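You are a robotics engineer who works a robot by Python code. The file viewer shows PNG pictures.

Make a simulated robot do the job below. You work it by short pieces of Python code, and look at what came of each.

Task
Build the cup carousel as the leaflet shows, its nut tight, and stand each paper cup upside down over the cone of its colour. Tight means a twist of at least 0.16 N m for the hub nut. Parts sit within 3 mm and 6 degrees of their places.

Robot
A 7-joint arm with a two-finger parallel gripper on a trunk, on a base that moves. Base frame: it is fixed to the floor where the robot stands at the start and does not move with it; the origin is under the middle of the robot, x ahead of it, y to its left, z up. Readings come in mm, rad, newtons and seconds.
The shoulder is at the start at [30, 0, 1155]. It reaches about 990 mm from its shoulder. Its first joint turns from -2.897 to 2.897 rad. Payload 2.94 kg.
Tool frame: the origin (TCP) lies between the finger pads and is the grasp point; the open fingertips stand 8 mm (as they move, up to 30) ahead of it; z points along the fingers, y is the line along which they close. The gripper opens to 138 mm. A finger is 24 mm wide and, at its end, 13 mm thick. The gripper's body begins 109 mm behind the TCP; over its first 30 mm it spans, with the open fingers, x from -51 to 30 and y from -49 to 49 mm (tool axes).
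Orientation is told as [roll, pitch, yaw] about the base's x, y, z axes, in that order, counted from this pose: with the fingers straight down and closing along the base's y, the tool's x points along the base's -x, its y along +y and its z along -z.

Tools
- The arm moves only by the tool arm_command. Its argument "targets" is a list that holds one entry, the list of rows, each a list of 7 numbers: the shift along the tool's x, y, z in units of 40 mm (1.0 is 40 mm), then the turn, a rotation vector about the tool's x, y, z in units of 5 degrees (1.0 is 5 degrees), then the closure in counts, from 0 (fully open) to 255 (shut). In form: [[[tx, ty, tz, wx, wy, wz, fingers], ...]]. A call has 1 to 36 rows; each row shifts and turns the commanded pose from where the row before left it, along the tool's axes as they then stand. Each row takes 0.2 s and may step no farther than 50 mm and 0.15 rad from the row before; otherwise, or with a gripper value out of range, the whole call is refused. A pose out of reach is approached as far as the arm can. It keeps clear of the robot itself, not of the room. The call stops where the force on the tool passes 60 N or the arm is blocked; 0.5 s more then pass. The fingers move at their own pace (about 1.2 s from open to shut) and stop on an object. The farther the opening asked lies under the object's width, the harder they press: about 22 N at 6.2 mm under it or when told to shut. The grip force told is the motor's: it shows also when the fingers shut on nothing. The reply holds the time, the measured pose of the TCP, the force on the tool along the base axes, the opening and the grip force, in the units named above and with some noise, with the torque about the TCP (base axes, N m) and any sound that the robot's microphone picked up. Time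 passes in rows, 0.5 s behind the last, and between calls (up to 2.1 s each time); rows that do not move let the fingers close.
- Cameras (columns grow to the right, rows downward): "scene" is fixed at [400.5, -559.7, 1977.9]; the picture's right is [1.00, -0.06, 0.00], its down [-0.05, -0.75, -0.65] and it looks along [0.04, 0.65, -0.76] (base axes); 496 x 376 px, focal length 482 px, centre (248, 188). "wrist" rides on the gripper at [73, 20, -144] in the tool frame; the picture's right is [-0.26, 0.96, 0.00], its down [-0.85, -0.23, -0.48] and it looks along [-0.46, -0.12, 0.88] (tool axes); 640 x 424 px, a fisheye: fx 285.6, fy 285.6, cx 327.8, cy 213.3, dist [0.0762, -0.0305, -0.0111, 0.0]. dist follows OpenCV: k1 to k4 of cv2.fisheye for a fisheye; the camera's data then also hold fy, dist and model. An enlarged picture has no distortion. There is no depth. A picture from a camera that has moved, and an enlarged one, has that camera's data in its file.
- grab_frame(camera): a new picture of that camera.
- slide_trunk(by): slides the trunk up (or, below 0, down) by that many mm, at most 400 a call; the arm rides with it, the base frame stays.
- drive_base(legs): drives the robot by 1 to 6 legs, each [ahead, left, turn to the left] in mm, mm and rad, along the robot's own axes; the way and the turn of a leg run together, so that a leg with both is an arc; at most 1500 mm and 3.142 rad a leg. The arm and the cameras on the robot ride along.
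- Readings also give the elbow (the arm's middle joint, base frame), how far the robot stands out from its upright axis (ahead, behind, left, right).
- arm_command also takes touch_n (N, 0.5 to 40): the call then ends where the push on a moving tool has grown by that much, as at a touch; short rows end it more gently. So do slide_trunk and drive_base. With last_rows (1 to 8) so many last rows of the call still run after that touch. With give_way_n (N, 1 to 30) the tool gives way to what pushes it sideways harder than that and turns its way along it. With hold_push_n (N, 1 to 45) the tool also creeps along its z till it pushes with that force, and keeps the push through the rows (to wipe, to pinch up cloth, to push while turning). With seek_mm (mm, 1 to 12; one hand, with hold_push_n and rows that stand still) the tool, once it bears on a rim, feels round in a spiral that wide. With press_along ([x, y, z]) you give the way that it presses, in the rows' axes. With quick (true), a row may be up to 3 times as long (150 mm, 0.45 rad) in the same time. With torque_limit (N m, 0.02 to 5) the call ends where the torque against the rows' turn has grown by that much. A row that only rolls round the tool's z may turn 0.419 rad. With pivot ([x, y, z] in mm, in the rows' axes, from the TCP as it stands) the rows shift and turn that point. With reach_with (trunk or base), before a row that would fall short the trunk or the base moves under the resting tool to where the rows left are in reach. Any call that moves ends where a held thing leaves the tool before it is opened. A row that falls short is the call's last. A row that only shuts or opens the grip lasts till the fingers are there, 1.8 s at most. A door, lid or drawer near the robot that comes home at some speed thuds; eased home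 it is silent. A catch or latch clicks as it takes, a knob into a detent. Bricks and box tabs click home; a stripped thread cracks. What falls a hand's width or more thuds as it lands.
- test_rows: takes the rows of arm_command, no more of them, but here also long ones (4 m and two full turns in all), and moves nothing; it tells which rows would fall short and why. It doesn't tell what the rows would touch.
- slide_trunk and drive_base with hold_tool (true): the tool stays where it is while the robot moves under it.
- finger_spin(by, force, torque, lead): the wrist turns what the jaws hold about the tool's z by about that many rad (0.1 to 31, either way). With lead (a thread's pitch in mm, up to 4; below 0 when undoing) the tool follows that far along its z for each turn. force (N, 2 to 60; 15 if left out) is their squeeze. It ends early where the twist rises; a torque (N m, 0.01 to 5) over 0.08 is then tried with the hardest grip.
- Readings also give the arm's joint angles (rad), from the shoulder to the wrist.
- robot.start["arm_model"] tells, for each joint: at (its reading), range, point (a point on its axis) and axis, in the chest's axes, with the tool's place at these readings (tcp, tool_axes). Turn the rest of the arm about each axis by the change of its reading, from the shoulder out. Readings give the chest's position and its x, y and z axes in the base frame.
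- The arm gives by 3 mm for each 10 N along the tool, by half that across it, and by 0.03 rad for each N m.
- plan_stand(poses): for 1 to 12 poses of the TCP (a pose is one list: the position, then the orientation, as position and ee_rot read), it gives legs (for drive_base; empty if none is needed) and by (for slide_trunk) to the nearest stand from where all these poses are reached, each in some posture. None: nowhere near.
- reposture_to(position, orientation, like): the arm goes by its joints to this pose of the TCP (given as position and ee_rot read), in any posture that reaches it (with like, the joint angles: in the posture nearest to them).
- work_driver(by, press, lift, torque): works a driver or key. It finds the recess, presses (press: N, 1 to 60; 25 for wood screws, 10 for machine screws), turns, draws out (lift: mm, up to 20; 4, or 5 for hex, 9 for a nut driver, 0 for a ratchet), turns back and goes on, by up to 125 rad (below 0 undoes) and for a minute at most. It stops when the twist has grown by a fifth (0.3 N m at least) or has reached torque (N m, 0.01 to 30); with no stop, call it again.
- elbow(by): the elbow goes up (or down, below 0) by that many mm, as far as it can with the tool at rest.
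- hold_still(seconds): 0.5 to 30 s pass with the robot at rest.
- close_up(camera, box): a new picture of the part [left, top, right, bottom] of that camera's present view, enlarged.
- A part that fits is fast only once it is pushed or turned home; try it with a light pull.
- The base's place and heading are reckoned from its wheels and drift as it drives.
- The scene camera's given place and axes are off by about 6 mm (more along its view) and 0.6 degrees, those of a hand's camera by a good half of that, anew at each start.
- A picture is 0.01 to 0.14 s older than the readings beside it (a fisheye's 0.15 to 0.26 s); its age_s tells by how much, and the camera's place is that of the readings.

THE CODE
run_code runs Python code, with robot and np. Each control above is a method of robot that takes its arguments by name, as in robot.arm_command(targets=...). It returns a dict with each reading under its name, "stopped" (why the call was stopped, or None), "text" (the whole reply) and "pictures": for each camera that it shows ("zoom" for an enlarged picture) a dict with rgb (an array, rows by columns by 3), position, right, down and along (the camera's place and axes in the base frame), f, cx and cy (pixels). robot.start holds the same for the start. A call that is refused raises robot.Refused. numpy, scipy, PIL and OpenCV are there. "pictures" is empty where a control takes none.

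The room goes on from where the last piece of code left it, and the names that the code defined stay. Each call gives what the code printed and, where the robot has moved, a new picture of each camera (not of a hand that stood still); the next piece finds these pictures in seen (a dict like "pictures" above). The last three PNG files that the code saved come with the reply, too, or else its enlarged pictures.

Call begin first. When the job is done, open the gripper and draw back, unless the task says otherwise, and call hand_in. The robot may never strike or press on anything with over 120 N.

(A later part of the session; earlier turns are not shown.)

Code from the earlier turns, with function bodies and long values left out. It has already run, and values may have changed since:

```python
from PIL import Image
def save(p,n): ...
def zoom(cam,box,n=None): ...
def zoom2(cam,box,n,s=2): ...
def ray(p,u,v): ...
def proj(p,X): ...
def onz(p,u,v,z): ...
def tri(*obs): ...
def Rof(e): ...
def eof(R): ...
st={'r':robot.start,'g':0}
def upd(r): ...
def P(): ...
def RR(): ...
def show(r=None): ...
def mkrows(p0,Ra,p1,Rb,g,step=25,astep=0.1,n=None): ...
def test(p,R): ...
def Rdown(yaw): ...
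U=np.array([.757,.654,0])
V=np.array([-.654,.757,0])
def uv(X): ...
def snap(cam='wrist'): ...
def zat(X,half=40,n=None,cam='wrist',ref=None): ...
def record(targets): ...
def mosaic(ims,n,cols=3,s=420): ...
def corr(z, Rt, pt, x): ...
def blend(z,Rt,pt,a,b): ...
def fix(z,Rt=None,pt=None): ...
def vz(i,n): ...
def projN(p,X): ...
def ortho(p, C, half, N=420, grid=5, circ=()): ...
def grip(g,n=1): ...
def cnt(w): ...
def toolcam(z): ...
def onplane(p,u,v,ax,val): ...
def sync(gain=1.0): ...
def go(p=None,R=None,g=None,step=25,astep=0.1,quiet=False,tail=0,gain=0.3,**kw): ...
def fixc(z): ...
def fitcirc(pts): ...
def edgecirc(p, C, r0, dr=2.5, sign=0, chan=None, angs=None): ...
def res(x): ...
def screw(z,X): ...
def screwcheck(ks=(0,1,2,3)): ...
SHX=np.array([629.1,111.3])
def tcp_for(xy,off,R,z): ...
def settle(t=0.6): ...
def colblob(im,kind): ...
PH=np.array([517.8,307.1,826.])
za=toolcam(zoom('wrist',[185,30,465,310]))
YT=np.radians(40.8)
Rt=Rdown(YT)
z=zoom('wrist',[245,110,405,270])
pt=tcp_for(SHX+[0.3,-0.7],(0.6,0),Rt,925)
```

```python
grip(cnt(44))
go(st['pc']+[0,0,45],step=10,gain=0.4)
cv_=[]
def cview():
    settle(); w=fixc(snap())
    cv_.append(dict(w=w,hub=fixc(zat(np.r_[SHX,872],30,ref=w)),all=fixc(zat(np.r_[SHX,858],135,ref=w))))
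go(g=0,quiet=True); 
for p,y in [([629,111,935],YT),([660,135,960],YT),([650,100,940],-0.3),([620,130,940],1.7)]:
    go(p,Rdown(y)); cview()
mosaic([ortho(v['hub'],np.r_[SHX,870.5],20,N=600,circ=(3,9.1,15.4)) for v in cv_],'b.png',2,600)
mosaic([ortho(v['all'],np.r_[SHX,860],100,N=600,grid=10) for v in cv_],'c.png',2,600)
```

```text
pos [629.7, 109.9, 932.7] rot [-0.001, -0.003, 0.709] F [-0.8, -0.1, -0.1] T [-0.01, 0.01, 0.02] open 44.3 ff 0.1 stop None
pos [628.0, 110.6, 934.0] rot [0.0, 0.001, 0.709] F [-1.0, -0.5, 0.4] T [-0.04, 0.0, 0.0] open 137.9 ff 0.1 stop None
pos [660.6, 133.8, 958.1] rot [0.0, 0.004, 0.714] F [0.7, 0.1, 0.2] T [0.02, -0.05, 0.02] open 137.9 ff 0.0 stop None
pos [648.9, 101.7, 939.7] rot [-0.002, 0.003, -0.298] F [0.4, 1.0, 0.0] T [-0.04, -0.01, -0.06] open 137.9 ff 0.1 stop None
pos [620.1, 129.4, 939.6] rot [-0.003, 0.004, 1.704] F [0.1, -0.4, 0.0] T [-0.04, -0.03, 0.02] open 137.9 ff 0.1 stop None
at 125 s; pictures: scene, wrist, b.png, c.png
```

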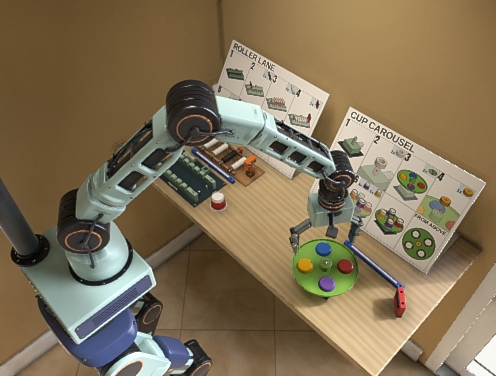

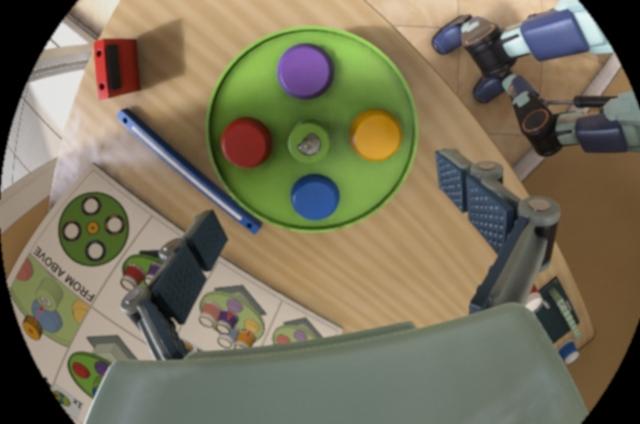

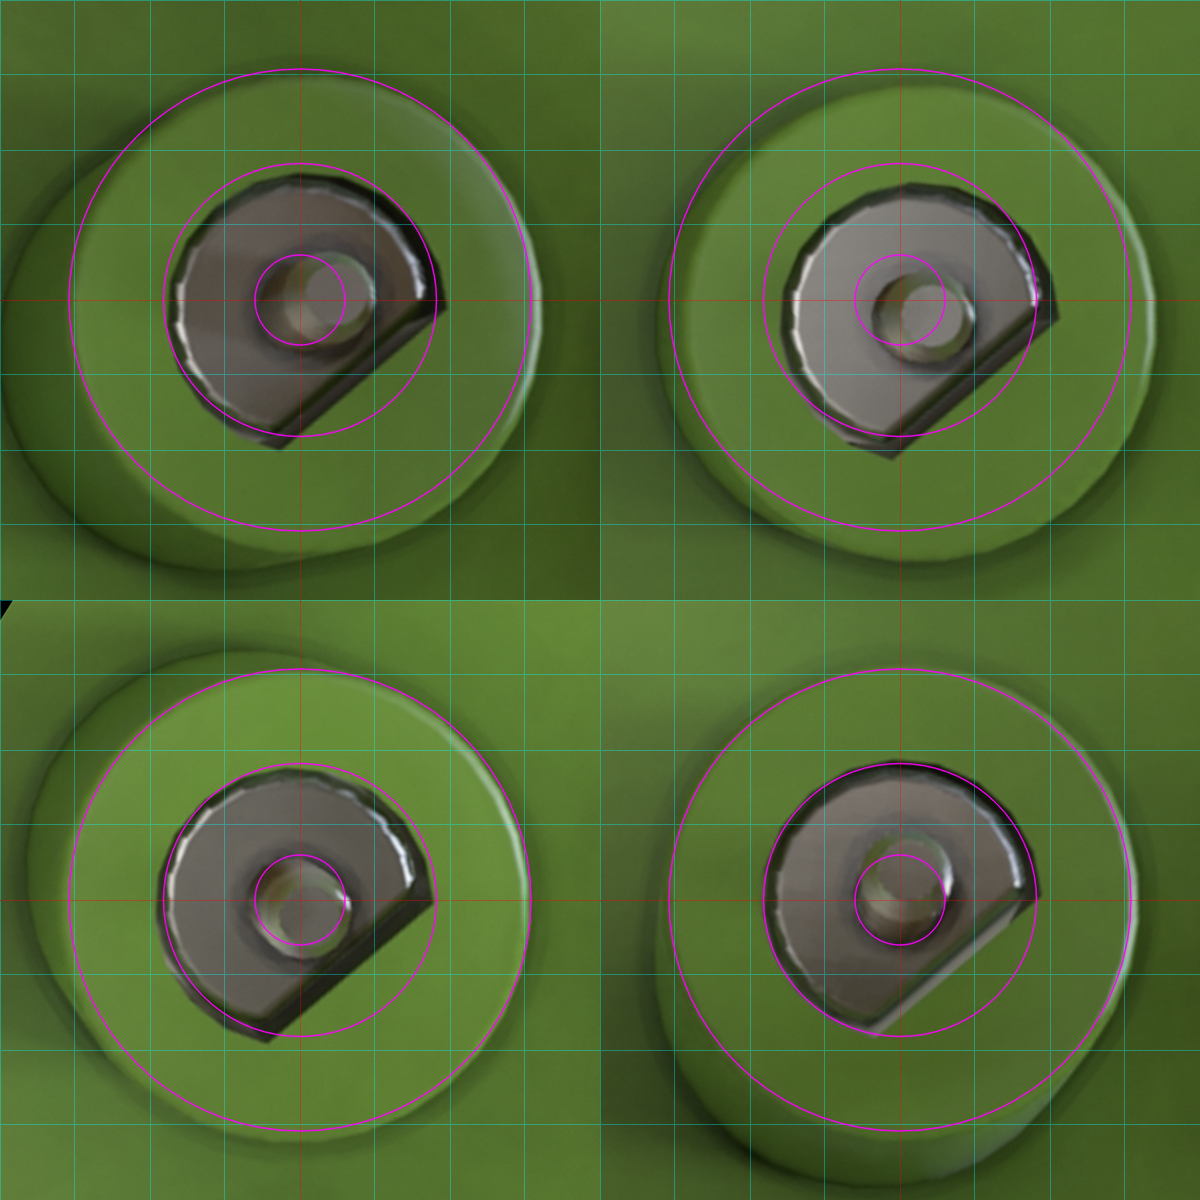

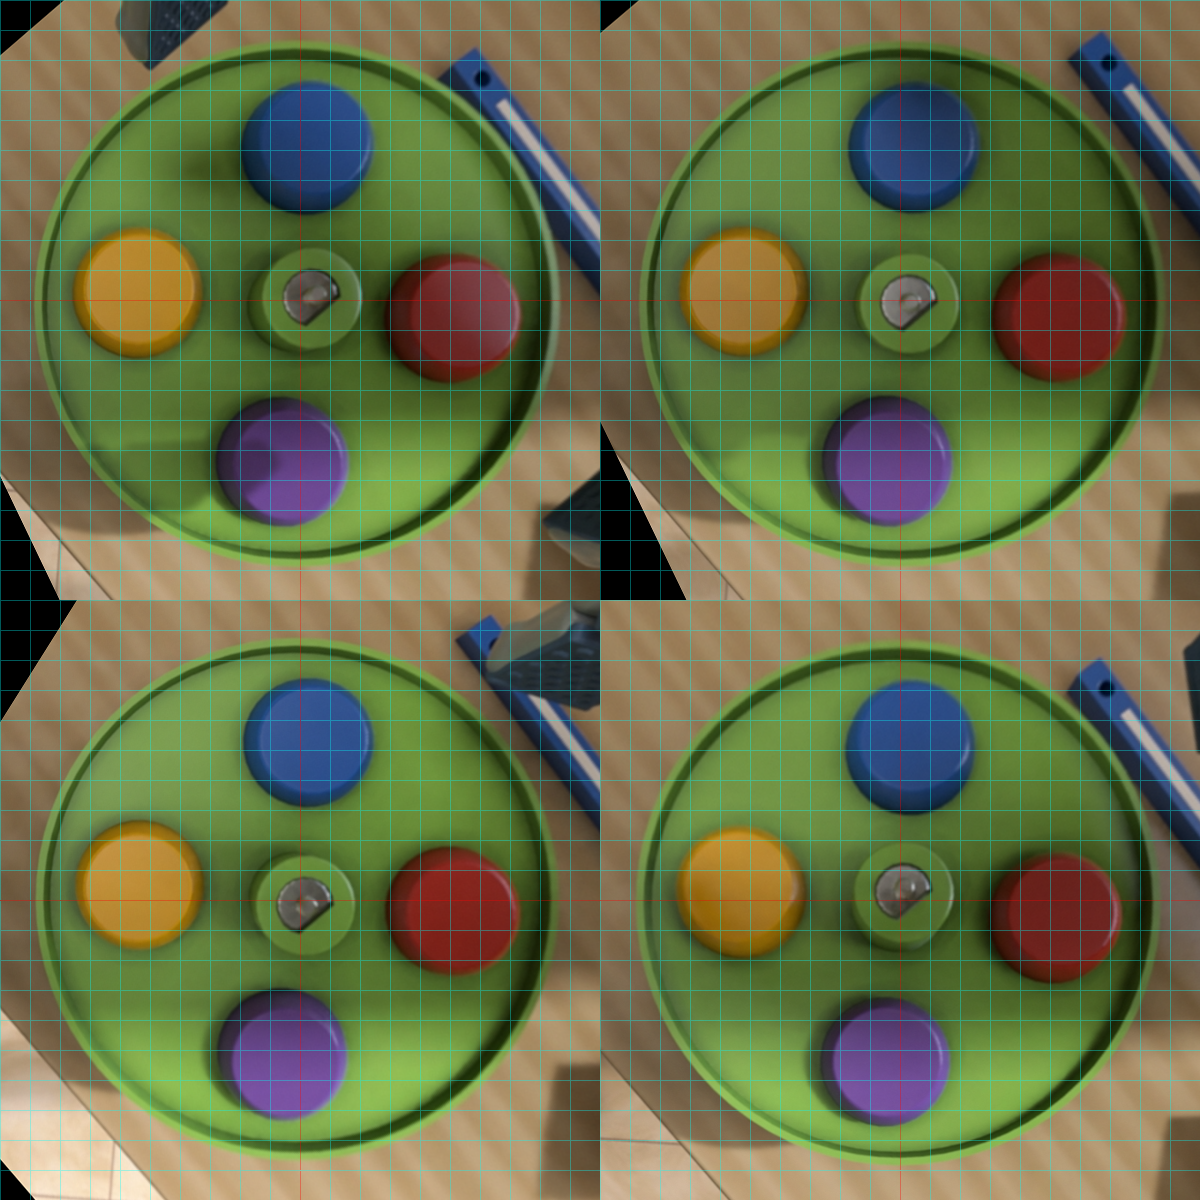

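```python
def UV(u,v,z): return U*u+V*v+np.array([0,0,z])
go([620,130,1020],Rdown(1.2))
go(UV(520,50,1020),Rdown(YT))
lv=[]
def lview():
    settle(); w=fixc(snap()); lv.append(w); return w
go(UV(540,280,1020),Rdown(YT+0.5)); w=lview()
LA=fixc(zoom('wrist',[250,0,640,330],'a.png'))
print(st['r']['text'])
zoom2('scene',[60,20,260,200],'c.png')
```

```text
pos [620.0, 130.3, 1020.8] rot [-0.001, 0.0, 1.206] F [0.6, 0.7, -0.7] T [-0.02, -0.02, 0.01] open 137.9 ff 0.0 stop None
pos [360.0, 378.0, 1022.3] rot [-0.005, 0.002, 0.71] F [-0.4, -0.6, -0.5] T [0.02, -0.01, -0.01] open 137.9 ff 0.1 stop None
pos [225.9, 564.9, 1021.9] rot [0.002, -0.001, 1.217] F [-0.2, -0.7, 0.2] T [0.0, 0.02, -0.01] open 137.9 ff 0.0 stop None
t: 133.3
position: [226.1, 564.9, 1021.9]
ee_rot: [0.002, -0.001, 1.217]
wrist_force: [-0.4, 0.3, 0.0]
mean force: [0.16, -0.26, 0.04]
ft_torque: [0.02, 0.0, -0.02]
opening: 137.9
finger_force: 0.1
joint angles: [-0.506, 0.489, 0.089, 1.665, -0.047, 0.99, 0.094]
elbow: [142.5, 260.5, 1455.1]
trunk travel left (down, up): [-375.0, 79.0]
robot x, y, heading: [51.9, 57.9, 0.701]
stands out: [510.0, 283.0, 362.0, 283.0]
chest position: [52.3, 59.4, 1154.2]
chest axes: [[0.766, 0.6429, 0.0], [-0.6429, 0.766, 0.0], [0.0, 0.0, 1.0]]
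at 133 s; pictures: scene, wrist, a.png, c.png
```

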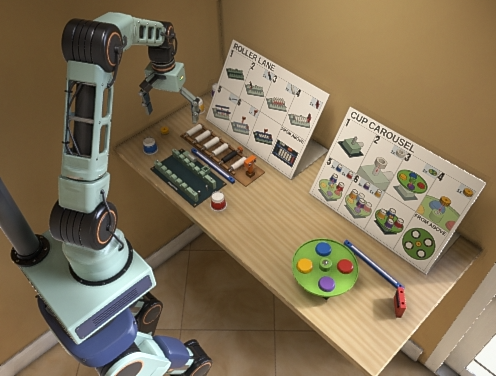

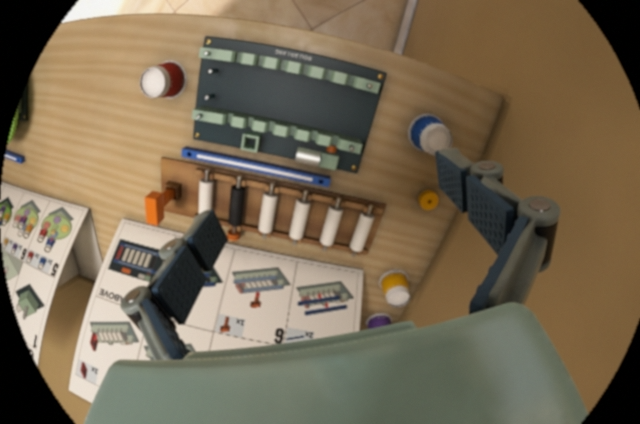

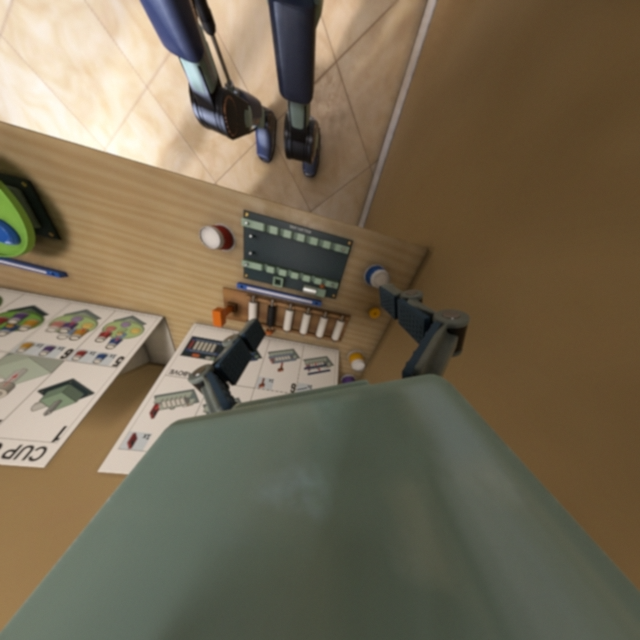

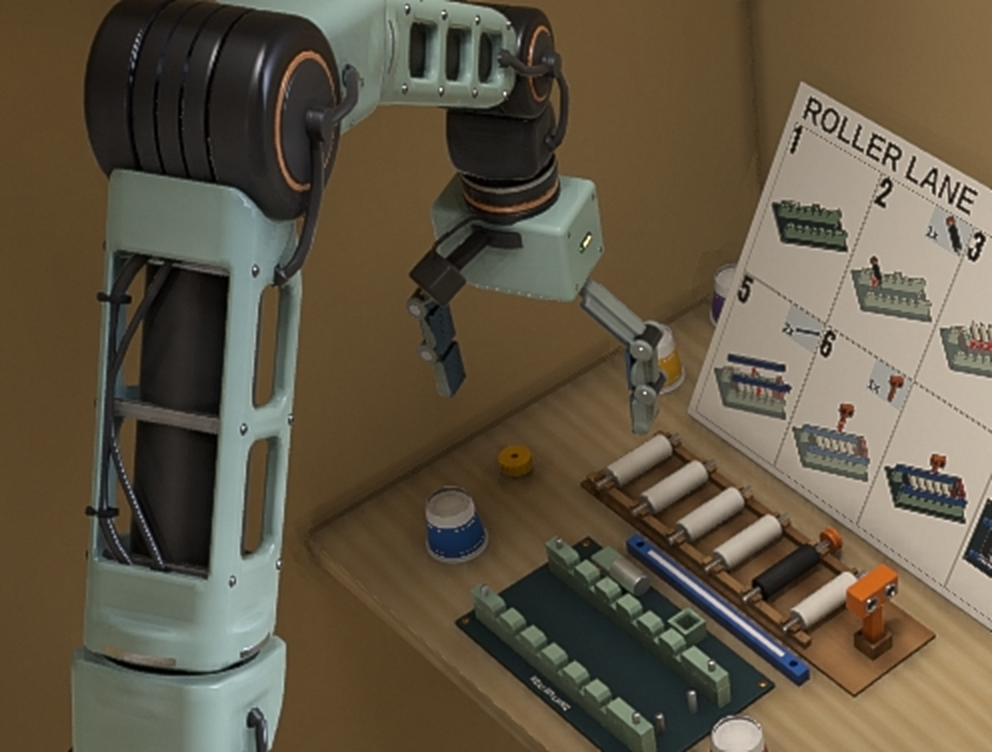

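```python
U=np.array([np.cos(YT),np.sin(YT),0]);V=np.array([-np.sin(YT),np.cos(YT),0])
def uv(X): return np.array([X@U,X@V,X[2]]).round(1)
def orthoUV(p,u,v,z,half,N=600,grid=20,circ=()):
    # picture: u up, v to the left
    q=dict(p); M=np.array([-V,U,[0,0,1]])
    for k in('position','right','down','along'): q[k]=M@np.array(p[k])
    return ortho(q,[-v,u,z],half,N,grid,circ)
for q in [(362,222),(377,170),(400,98),(433,0),(367,222),(382,170),(405,98),(437,5)]:
    print(q,uv(onz(LA,*q,0)),uv(onz(LA,*q,80)))
go(UV(600,360,1020),Rdown(YT+0.2),g=cnt(100)); w=lview()
Image.fromarray(np.hstack([orthoUV(lv[0],700,400,800,320,N=640),orthoUV(lv[1],700,400,800,320,N=640)])).save('a.png')
LB=fixc(zoom('wrist',[330,180,490,340],'b.png'))
LB2=fixc(zoom('wrist',[330,40,490,200],'c.png'))
```

```text
(362, 222) [310.8 518.7   0. ] [321.6 501.2  80. ]
(377, 170) [ 54.4 510.5   0. ] [ 82.8 493.6  80. ]
(400, 98) [-214.4  512.7    0. ] [-167.5  495.6   80. ]
(433, 0) [-477.   521.5    0. ] [-412.2  503.9   80. ]
(367, 222) [303.1 550.6   0. ] [314.4 530.9  80. ]
(382, 170) [ 47.6 538.5   0. ] [ 76.4 519.7  80. ]
(405, 98) [-220.2  536.6    0. ] [-173.   517.9   80. ]
(437, 5) [-471.4  544.1    0. ] [-406.9  524.9   80. ]
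pos [218.0, 664.7, 1019.2] rot [0.0, 0.004, 0.911] F [0.3, -0.4, -1.1] T [0.03, -0.01, -0.02] open 99.8 ff 0.0 stop None
at 135 s; pictures: scene, wrist, a.png, b.png, c.png
```

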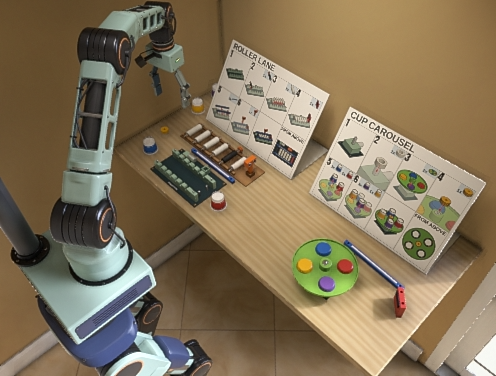

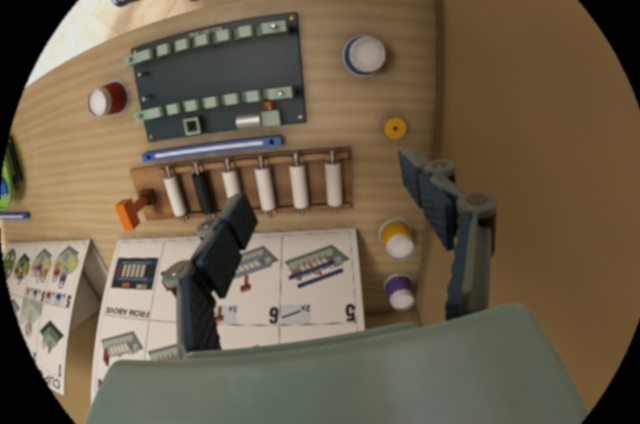

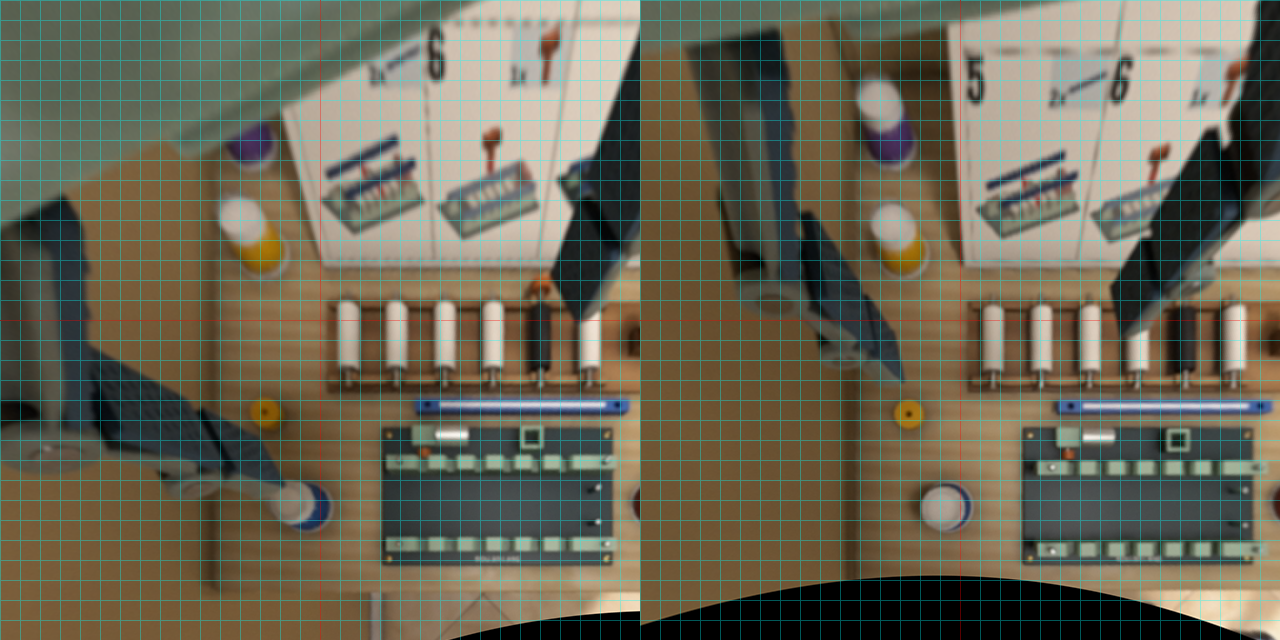

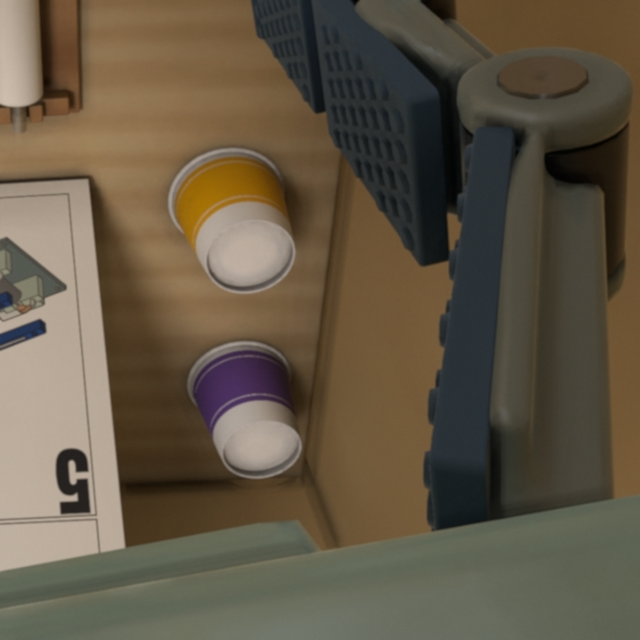

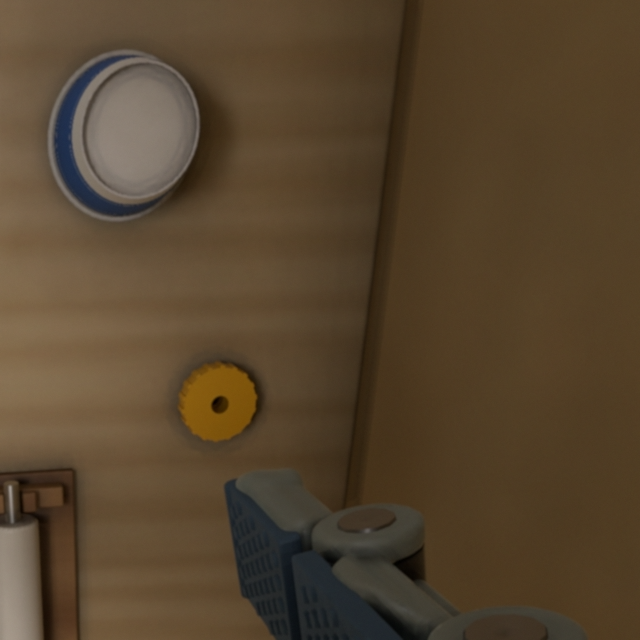

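```python
go(UV(610,420,960),Rdown(YT),g=cnt(45),step=12); w=lview()
LC=fixc(zoom('wrist',[290,190,440,340],'a.png'))
NUT=UV(607,448,812)
LN=fixc(zat(NUT,40,'b.png',ref=w))
LBl=fixc(zat(UV(512,411,830),60,'c.png',ref=w))
```

```text
pos [189.1, 716.2, 961.7] rot [0.004, -0.001, 0.712] F [0.3, -0.5, 0.1] T [0.02, 0.0, 0.0] open 44.4 ff 0.1 stop None
at 138 s; pictures: scene, wrist, a.png, b.png, c.png
```

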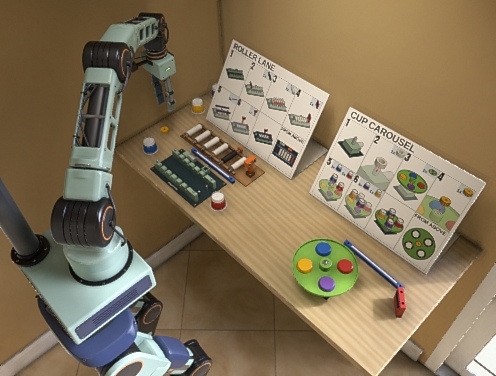

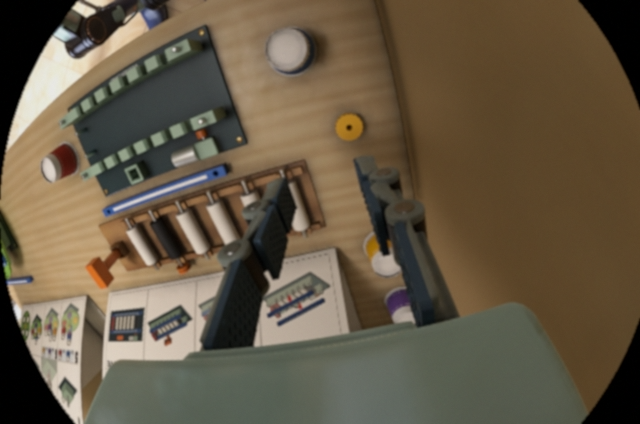

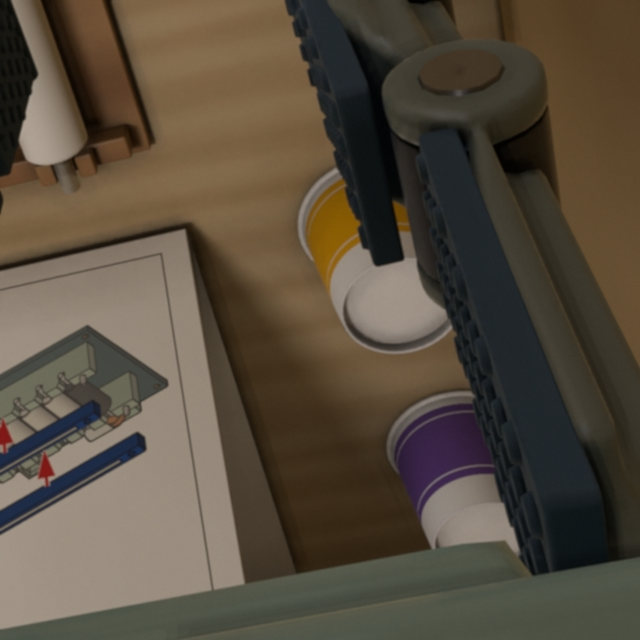

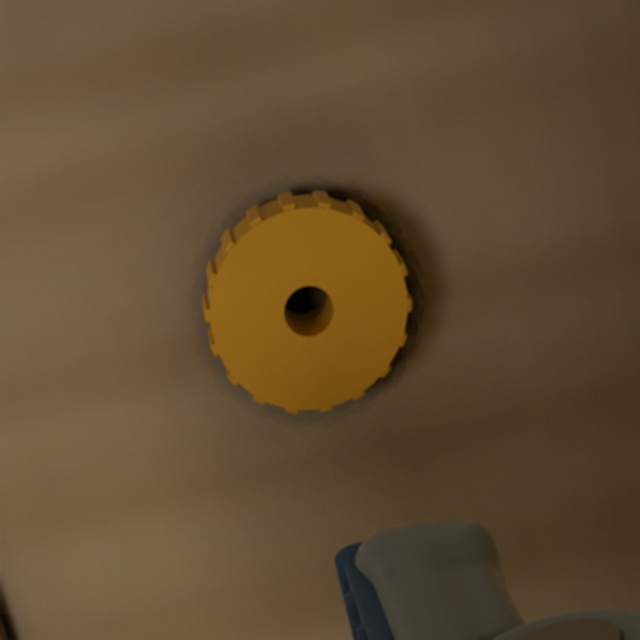

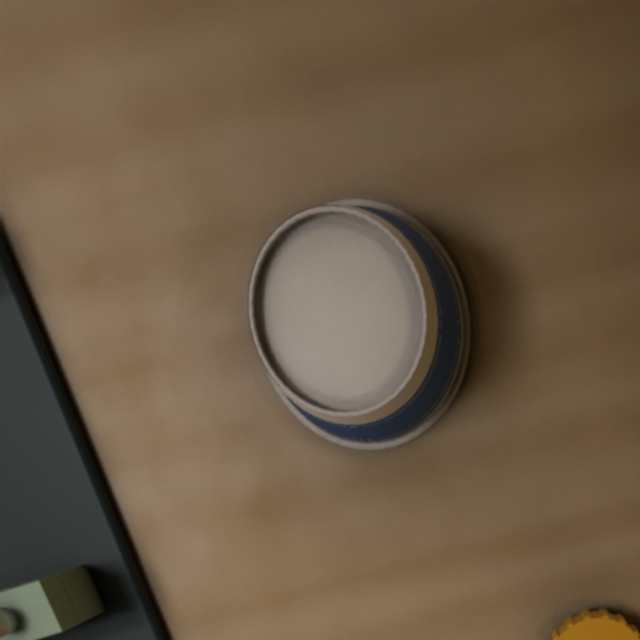

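```python
X,e=tri((LB2,220,404),(LN,309,311)); print('nut',X,e,uv(X))
X,e=tri((LB2,137,130),(LBl,338,311)); print('blue top',X,e,uv(X))
for z_ in (810,812,814): 
    print(edgecirc(LN,UV(607,448,z_),3.3,dr=2.5,sign=1),edgecirc(LB2,UV(607,448,z_),3.3,dr=2.5,sign=1))
# wall corner from LB: ray in plan
for q in [(305,470),(320,508),(335,545)]:
    o,d=ray(LB,*q); print(uv(o),[uv(o+d*(u-o@U)/(d@U)) for u in (940,960,980)])
for q in [(130,484),(295,480),(338,185),(318,360)]: print(q,uv(onz(LB,*q,800)))
for q in [(377,0),(395,100),(412,180)]: print(q,uv(onz(w,*q,800)))
print(uv(onz(LB,90,178,800)))
print('ycup',uv(onz(LB,250,256,850)),uv(onz(LB,228,200,801)),'pcup',uv(onz(LB,260,447,850)),uv(onz(LB,240,385,801)))
Image.fromarray(np.hstack([orthoUV(LB,830,460,801,110,N=600,grid=10),orthoUV(LB,830,460,850,110,N=600,grid=10)])).save('a.png')
Image.fromarray(np.hstack([orthoUV(LBl,512,411,801,40,N=600,grid=5),orthoUV(LBl,512,411,850,40,N=600,grid=5)])).save('b.png')
```

```text
nut [163.7 732.5 816.7] [0.3, 0.3] [602.6 447.5 816.7]
blue top [119.1 646.7 842.5] [0.0, 0.0] [512.7 411.7 842.5]
(array([164.95, 733.88, 810.  ]), np.float64(3.37), 0.02, 90) (array([163.76, 734.7 , 810.  ]), np.float64(3.19), 0.1, 90)
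(array([164.88, 733.8 , 812.  ]), np.float64(3.32), 0.17, 70) (array([163.72, 734.07, 812.  ]), np.float64(3.18), 0.08, 87)
(array([166.37, 734.83, 814.  ]), np.float64(3.87), 0.87, 90) (array([166.15, 734.85, 814.  ]), np.float64(4.23), 1.12, 90)
[ 526.3  366.2 1164.6] [array([940. , 507. , 800.2]), array([960. , 513.8, 782.6]), array([980. , 520.6, 765. ])]
[ 526.3  366.2 1164.6] [array([940. , 507.6, 824.7]), array([960. , 514.4, 808.3]), array([980. , 521.3, 791.8])]
[ 526.3  366.2 1164.6] [array([940. , 508.3, 846.7]), array([960. , 515.1, 831.3]), array([980. , 522. , 815.9])]
(130, 484) [944.3 414.9 800. ]
(295, 480) [947.4 502.5 800. ]
(338, 185) [762.9 505.8 800. ]
(318, 360) [864.1 506.7 800. ]
(377, 0) [483.5 507.3 800. ]
(395, 100) [588.7 502.  800. ]
(412, 180) [684.2 505.6 800. ]
[751.9 396.7 800. ]
ycup [761.5 455.3 850. ] [766.8 457.5 801. ] pcup [867.4 466.3 850. ] [876.9 469.1 801. ]
at 138 s; pictures: a.png, b.png
```

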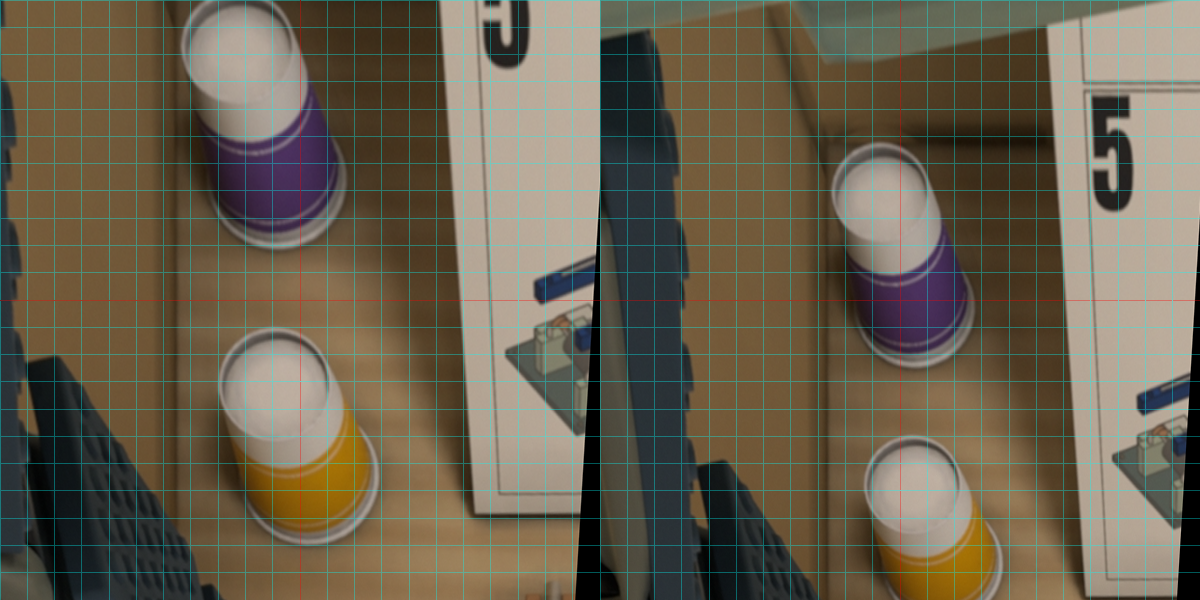

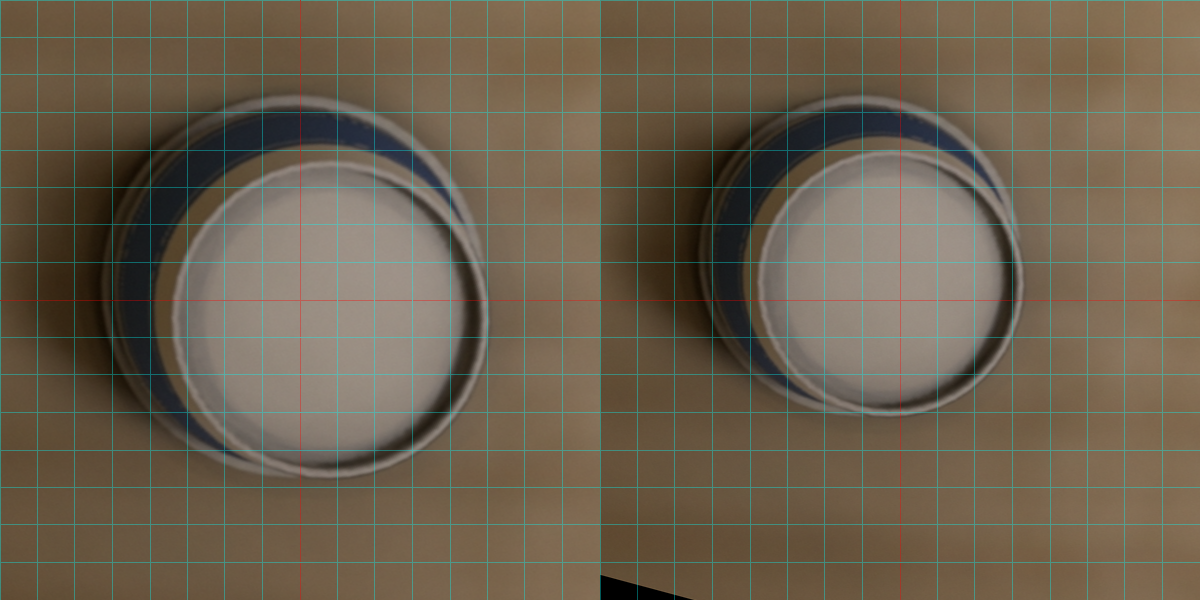

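```python
NUT=np.array([164.4,733.6,813.])
go(UV(603,425,875),Rdown(YT),step=12)
r=go([NUT[0],NUT[1],860],Rdown(YT),step=2,touch_n=3,gain=0.2); w=lview()
LN2=fixc(zat(NUT,35,'b.png',ref=w))
for z_ in (811,813,815): 
    print(edgecirc(LN,np.r_[NUT[:2],z_],13,dr=1.5,sign=-1,chan=(1,0,-1)),edgecirc(LN2,np.r_[NUT[:2],z_],3.3,dr=1.5,sign=1),edgecirc(LN2,np.r_[NUT[:2],z_],13.3,dr=1.5,sign=-1,chan=(1,0,-1),angs=np.r_[-40:120:3]))
print(st['pc'])
zoom2('scene',[100,20,230,160],'c.png')
```

```text
pos [179.8, 716.2, 874.3] rot [0.003, 0.002, 0.711] F [0.5, 0.5, -0.7] T [0.01, -0.02, -0.03] open 44.4 ff 0.0 stop None
pos [163.8, 731.9, 859.3] rot [0.003, 0.002, 0.711] F [0.0, 0.3, 0.1] T [-0.05, 0.0, -0.05] open 44.4 ff 0.0 stop None
(array([164.32, 733.17, 811.  ]), np.float64(14.28), 0.33, 87) (array([165.65, 734.24, 811.  ]), np.float64(3.4), 0.02, 90) (array([165.33, 734.09, 811.  ]), np.float64(14.1), 0.21, 54)
(array([164.11, 732.89, 813.  ]), np.float64(14.15), 0.29, 83) (array([164.94, 733.91, 813.  ]), np.float64(3.37), 0.02, 90) (array([164.69, 733.82, 813.  ]), np.float64(13.88), 0.21, 54)
(array([163.85, 732.62, 815.  ]), np.float64(14.02), 0.26, 78) (array([164.22, 733.57, 815.  ]), np.float64(3.34), 0.02, 90) (array([164.02, 733.49, 815.  ]), np.float64(13.71), 0.2, 54)
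[164.28 733.26 859.86]
at 143 s; pictures: scene, wrist, b.png, c.png
```

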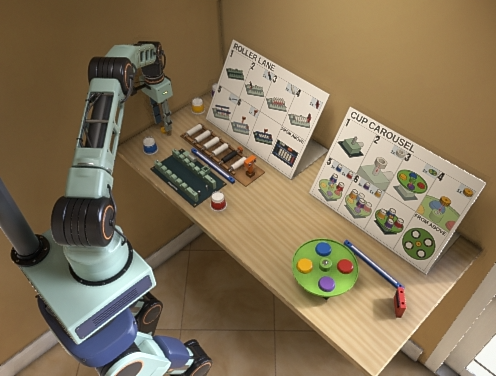

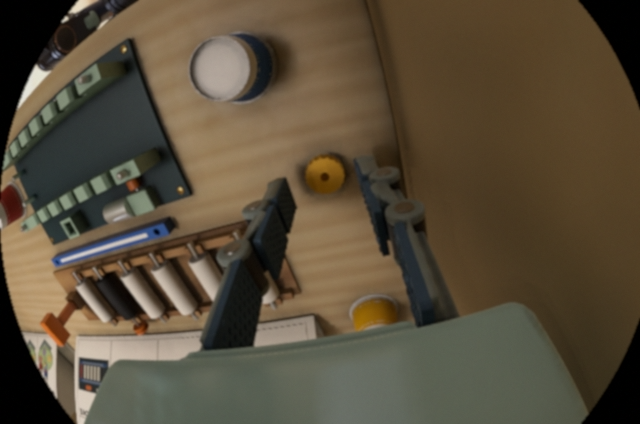

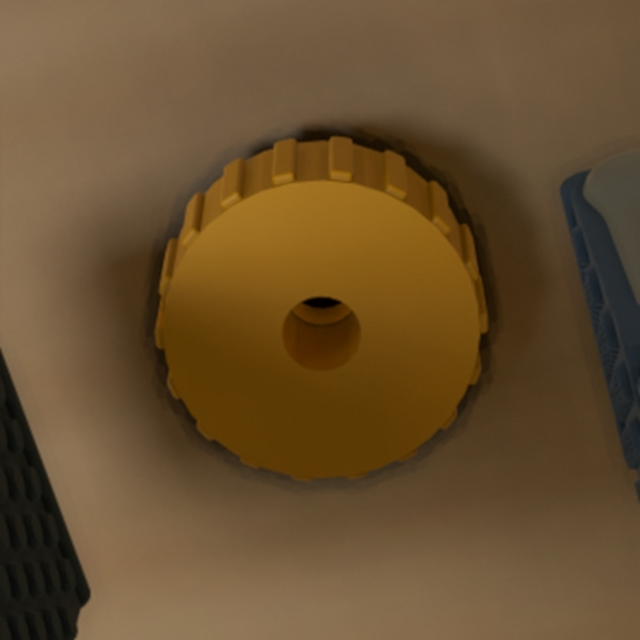

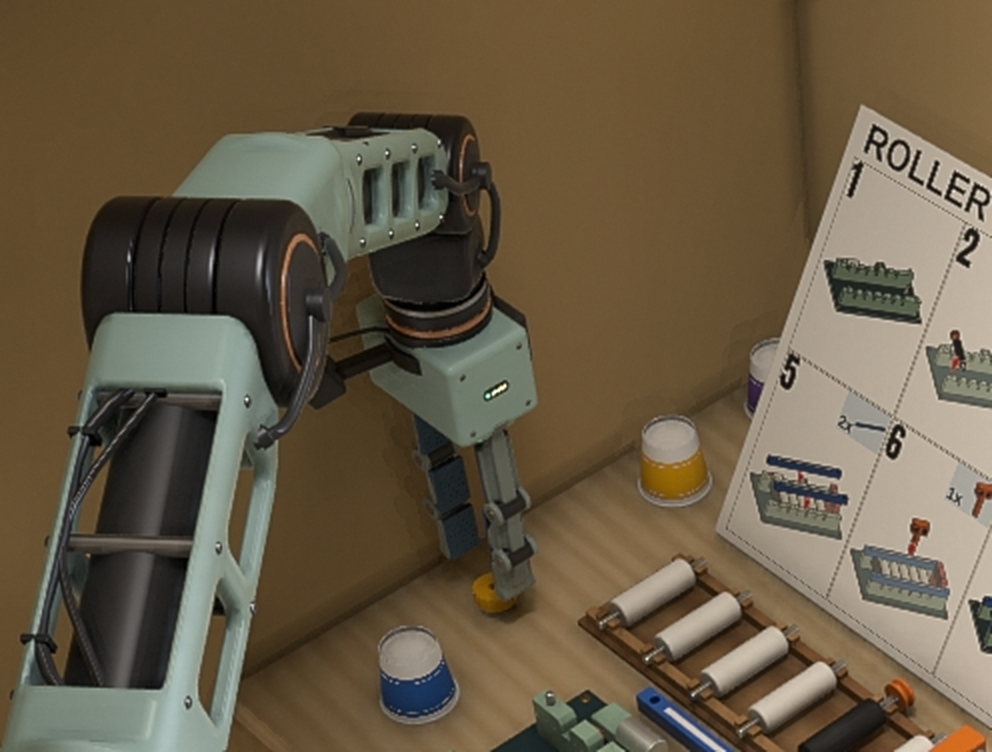

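```python
NUT=np.array([165.0,733.9,812.5])
go([NUT[0],NUT[1],837],Rdown(YT),g=cnt(40),step=4,gain=0,touch_n=3)
pc=st['pc'].copy()
r=go([NUT[0],NUT[1],824],Rdown(YT),step=0.6,touch_n=2.5,gain=0)
zt1=P()[2]; st['pc'][:2]=pc[:2]; st['Rc']=Rdown(YT)
go(st['pc']+[0,0,3.5],gain=0); settle()
z=zoom('wrist',[290,150,360,220],'a.png')
for h in (18,20,22): print(edgecirc(toolcam(z),[0,0,h],3.35,dr=1.5,sign=1))
```

```text
pos [165.8, 733.3, 836.1] rot [0.004, 0.0, 0.714] F [-0.5, 0.2, -0.4] T [-0.03, 0.0, 0.06] open 39.5 ff 0.1 stop None
pos [165.1, 735.3, 830.2] rot [0.004, 0.0, 0.714] F [0.2, 0.7, -0.2] T [0.0, 0.02, -0.01] open 39.5 ff 0.0 stop stopped in row 13: the force on the tool changed by as much as was asked; the commanded pose now lies on the row's line, as far along as the tool got
pos [164.4, 734.4, 833.6] rot [0.006, 0.0, 0.714] F [0.0, -0.1, 0.4] T [0.0, -0.01, 0.02] open 39.5 ff 0.0 stop None
(array([ 1.45, -0.15, 18.  ]), np.float64(3.34), 0.02, 89)
(array([ 0.6 , -0.41, 20.  ]), np.float64(3.37), 0.02, 90)
(array([-0.26, -0.67, 22.  ]), np.float64(3.42), 0.02, 90)
at 149 s; pictures: scene, wrist, a.png
```

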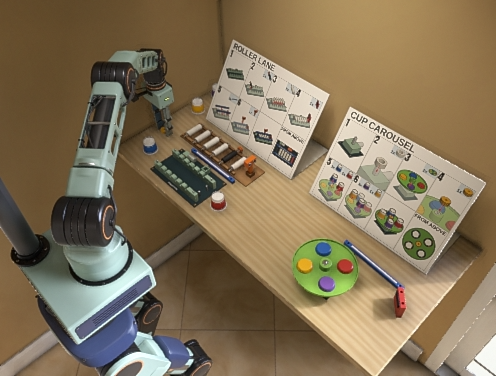

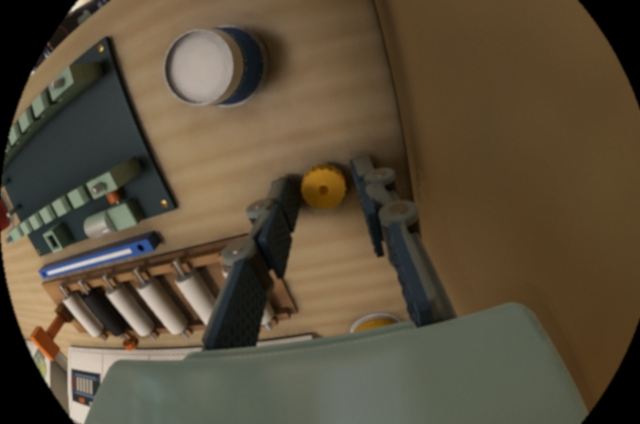

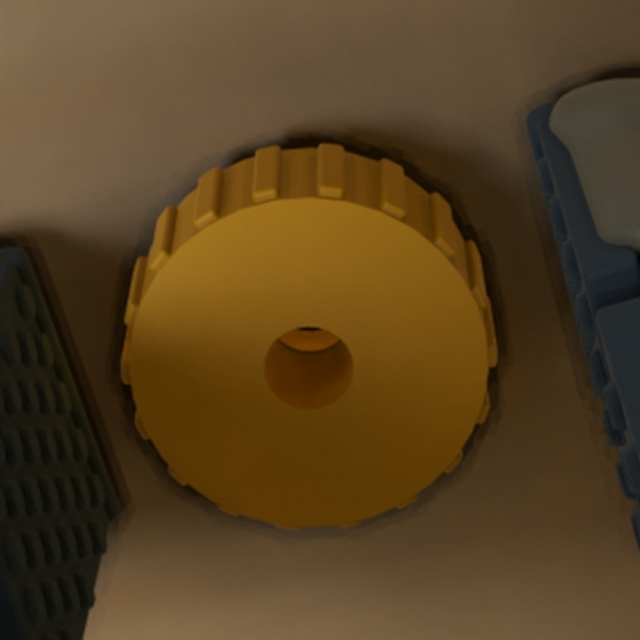

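```python
r=grip(255); show()
go(st['pc']+[0,0,15],step=5,gain=0.1)
go(UV(603,420,900),Rdown(YT),step=10,gain=0.2)
go(UV(590,330,980),Rdown(YT),step=15); settle()
z=zoom('wrist',[290,150,360,220],'a.png')
for h in (18,20,22): print(edgecirc(toolcam(z),[0,0,h],3.35,dr=1.5,sign=1))
```

```text
pos [164.4, 734.5, 833.8] rot [0.006, 0.0, 0.714] F [0.2, -0.1, 1.0] T [0.0, 0.02, -0.02] open 26.5 ff 21.7 stop None
pos [165.6, 733.7, 847.6] rot [0.006, 0.0, 0.714] F [0.1, -0.2, -1.0] T [0.0, 0.01, -0.01] open 26.5 ff 21.7 stop None
pos [182.0, 711.7, 898.9] rot [-0.005, -0.001, 0.713] F [0.0, -1.4, 0.1] T [0.0, -0.01, -0.02] open 26.5 ff 21.3 stop None
pos [231.9, 634.9, 979.6] rot [-0.005, -0.001, 0.713] F [-0.4, 0.5, 0.4] T [0.01, -0.01, -0.02] open 26.5 ff 21.7 stop None
(array([ 1.4 ,  0.05, 18.  ]), np.float64(3.25), 0.1, 75)
(array([ 0.54, -0.22, 20.  ]), np.float64(3.28), 0.1, 76)
(array([-0.3 , -0.46, 22.  ]), np.float64(3.33), 0.09, 74)
at 155 s; pictures: scene, wrist, a.png
```

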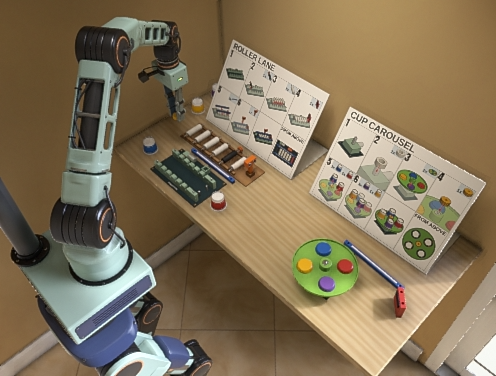

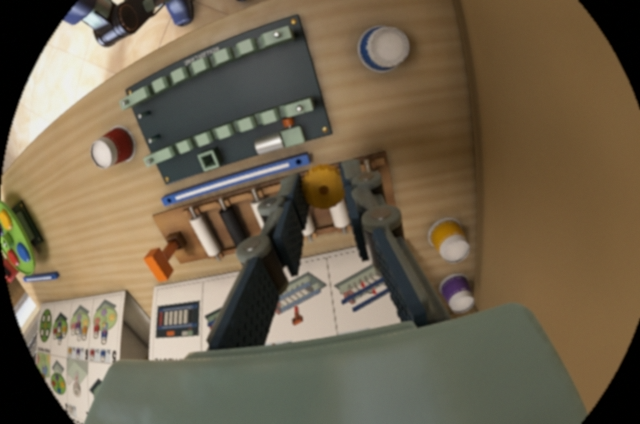

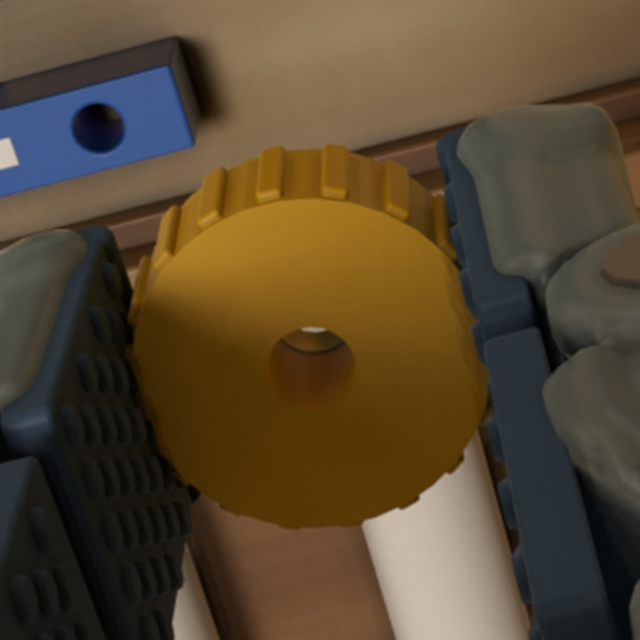

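```python
go(UV(560,-100,990),Rdown(YT))
Rn=Rdown(YT)
sv=[]
for du in (70,25):
    go(np.r_[SHX,925]+U*du,Rn,step=15,gain=0.15); settle()
    z=fixc(zat(np.r_[SHX,872],28)); sv.append(z)
    print(st['pc'],edgecirc(z,np.r_[SHX,870.5],9.1,dr=1.6,sign=1,chan=(-1,2,-1),angs=np.r_[5:255:3]))
mosaic([ortho(z,np.r_[SHX,870.5],20,N=600,circ=(3,9.1,15.4)) for z in sv]+[ortho(z,np.r_[SHX,876],10,N=600,grid=1,circ=(2.2,3)) for z in sv],'b.png',2,600)
```

```text
pos [488.2, 287.9, 990.4] rot [0.004, 0.001, 0.711] F [0.1, 0.3, 0.5] T [0.07, 0.01, 0.01] open 26.5 ff 22.0 stop None
pos [681.6, 158.1, 924.7] rot [0.0, -0.003, 0.712] F [0.0, -0.1, -0.2] T [0.0, 0.0, 0.0] open 26.5 ff 21.7 stop None
[682.01620581 157.19852594 924.955     ] (array([629.93, 109.49, 870.5 ]), np.float64(9.24), 0.05, 72)
pos [646.0, 128.7, 924.6] rot [0.001, -0.002, 0.712] F [0.6, -0.4, 0.4] T [-0.01, -0.02, 0.01] open 26.5 ff 21.6 stop None
[647.72114493 127.79518783 924.94      ] (array([630.19, 110.06, 870.5 ]), np.float64(9.27), 0.04, 82)
at 165 s; pictures: scene, wrist, b.png
```

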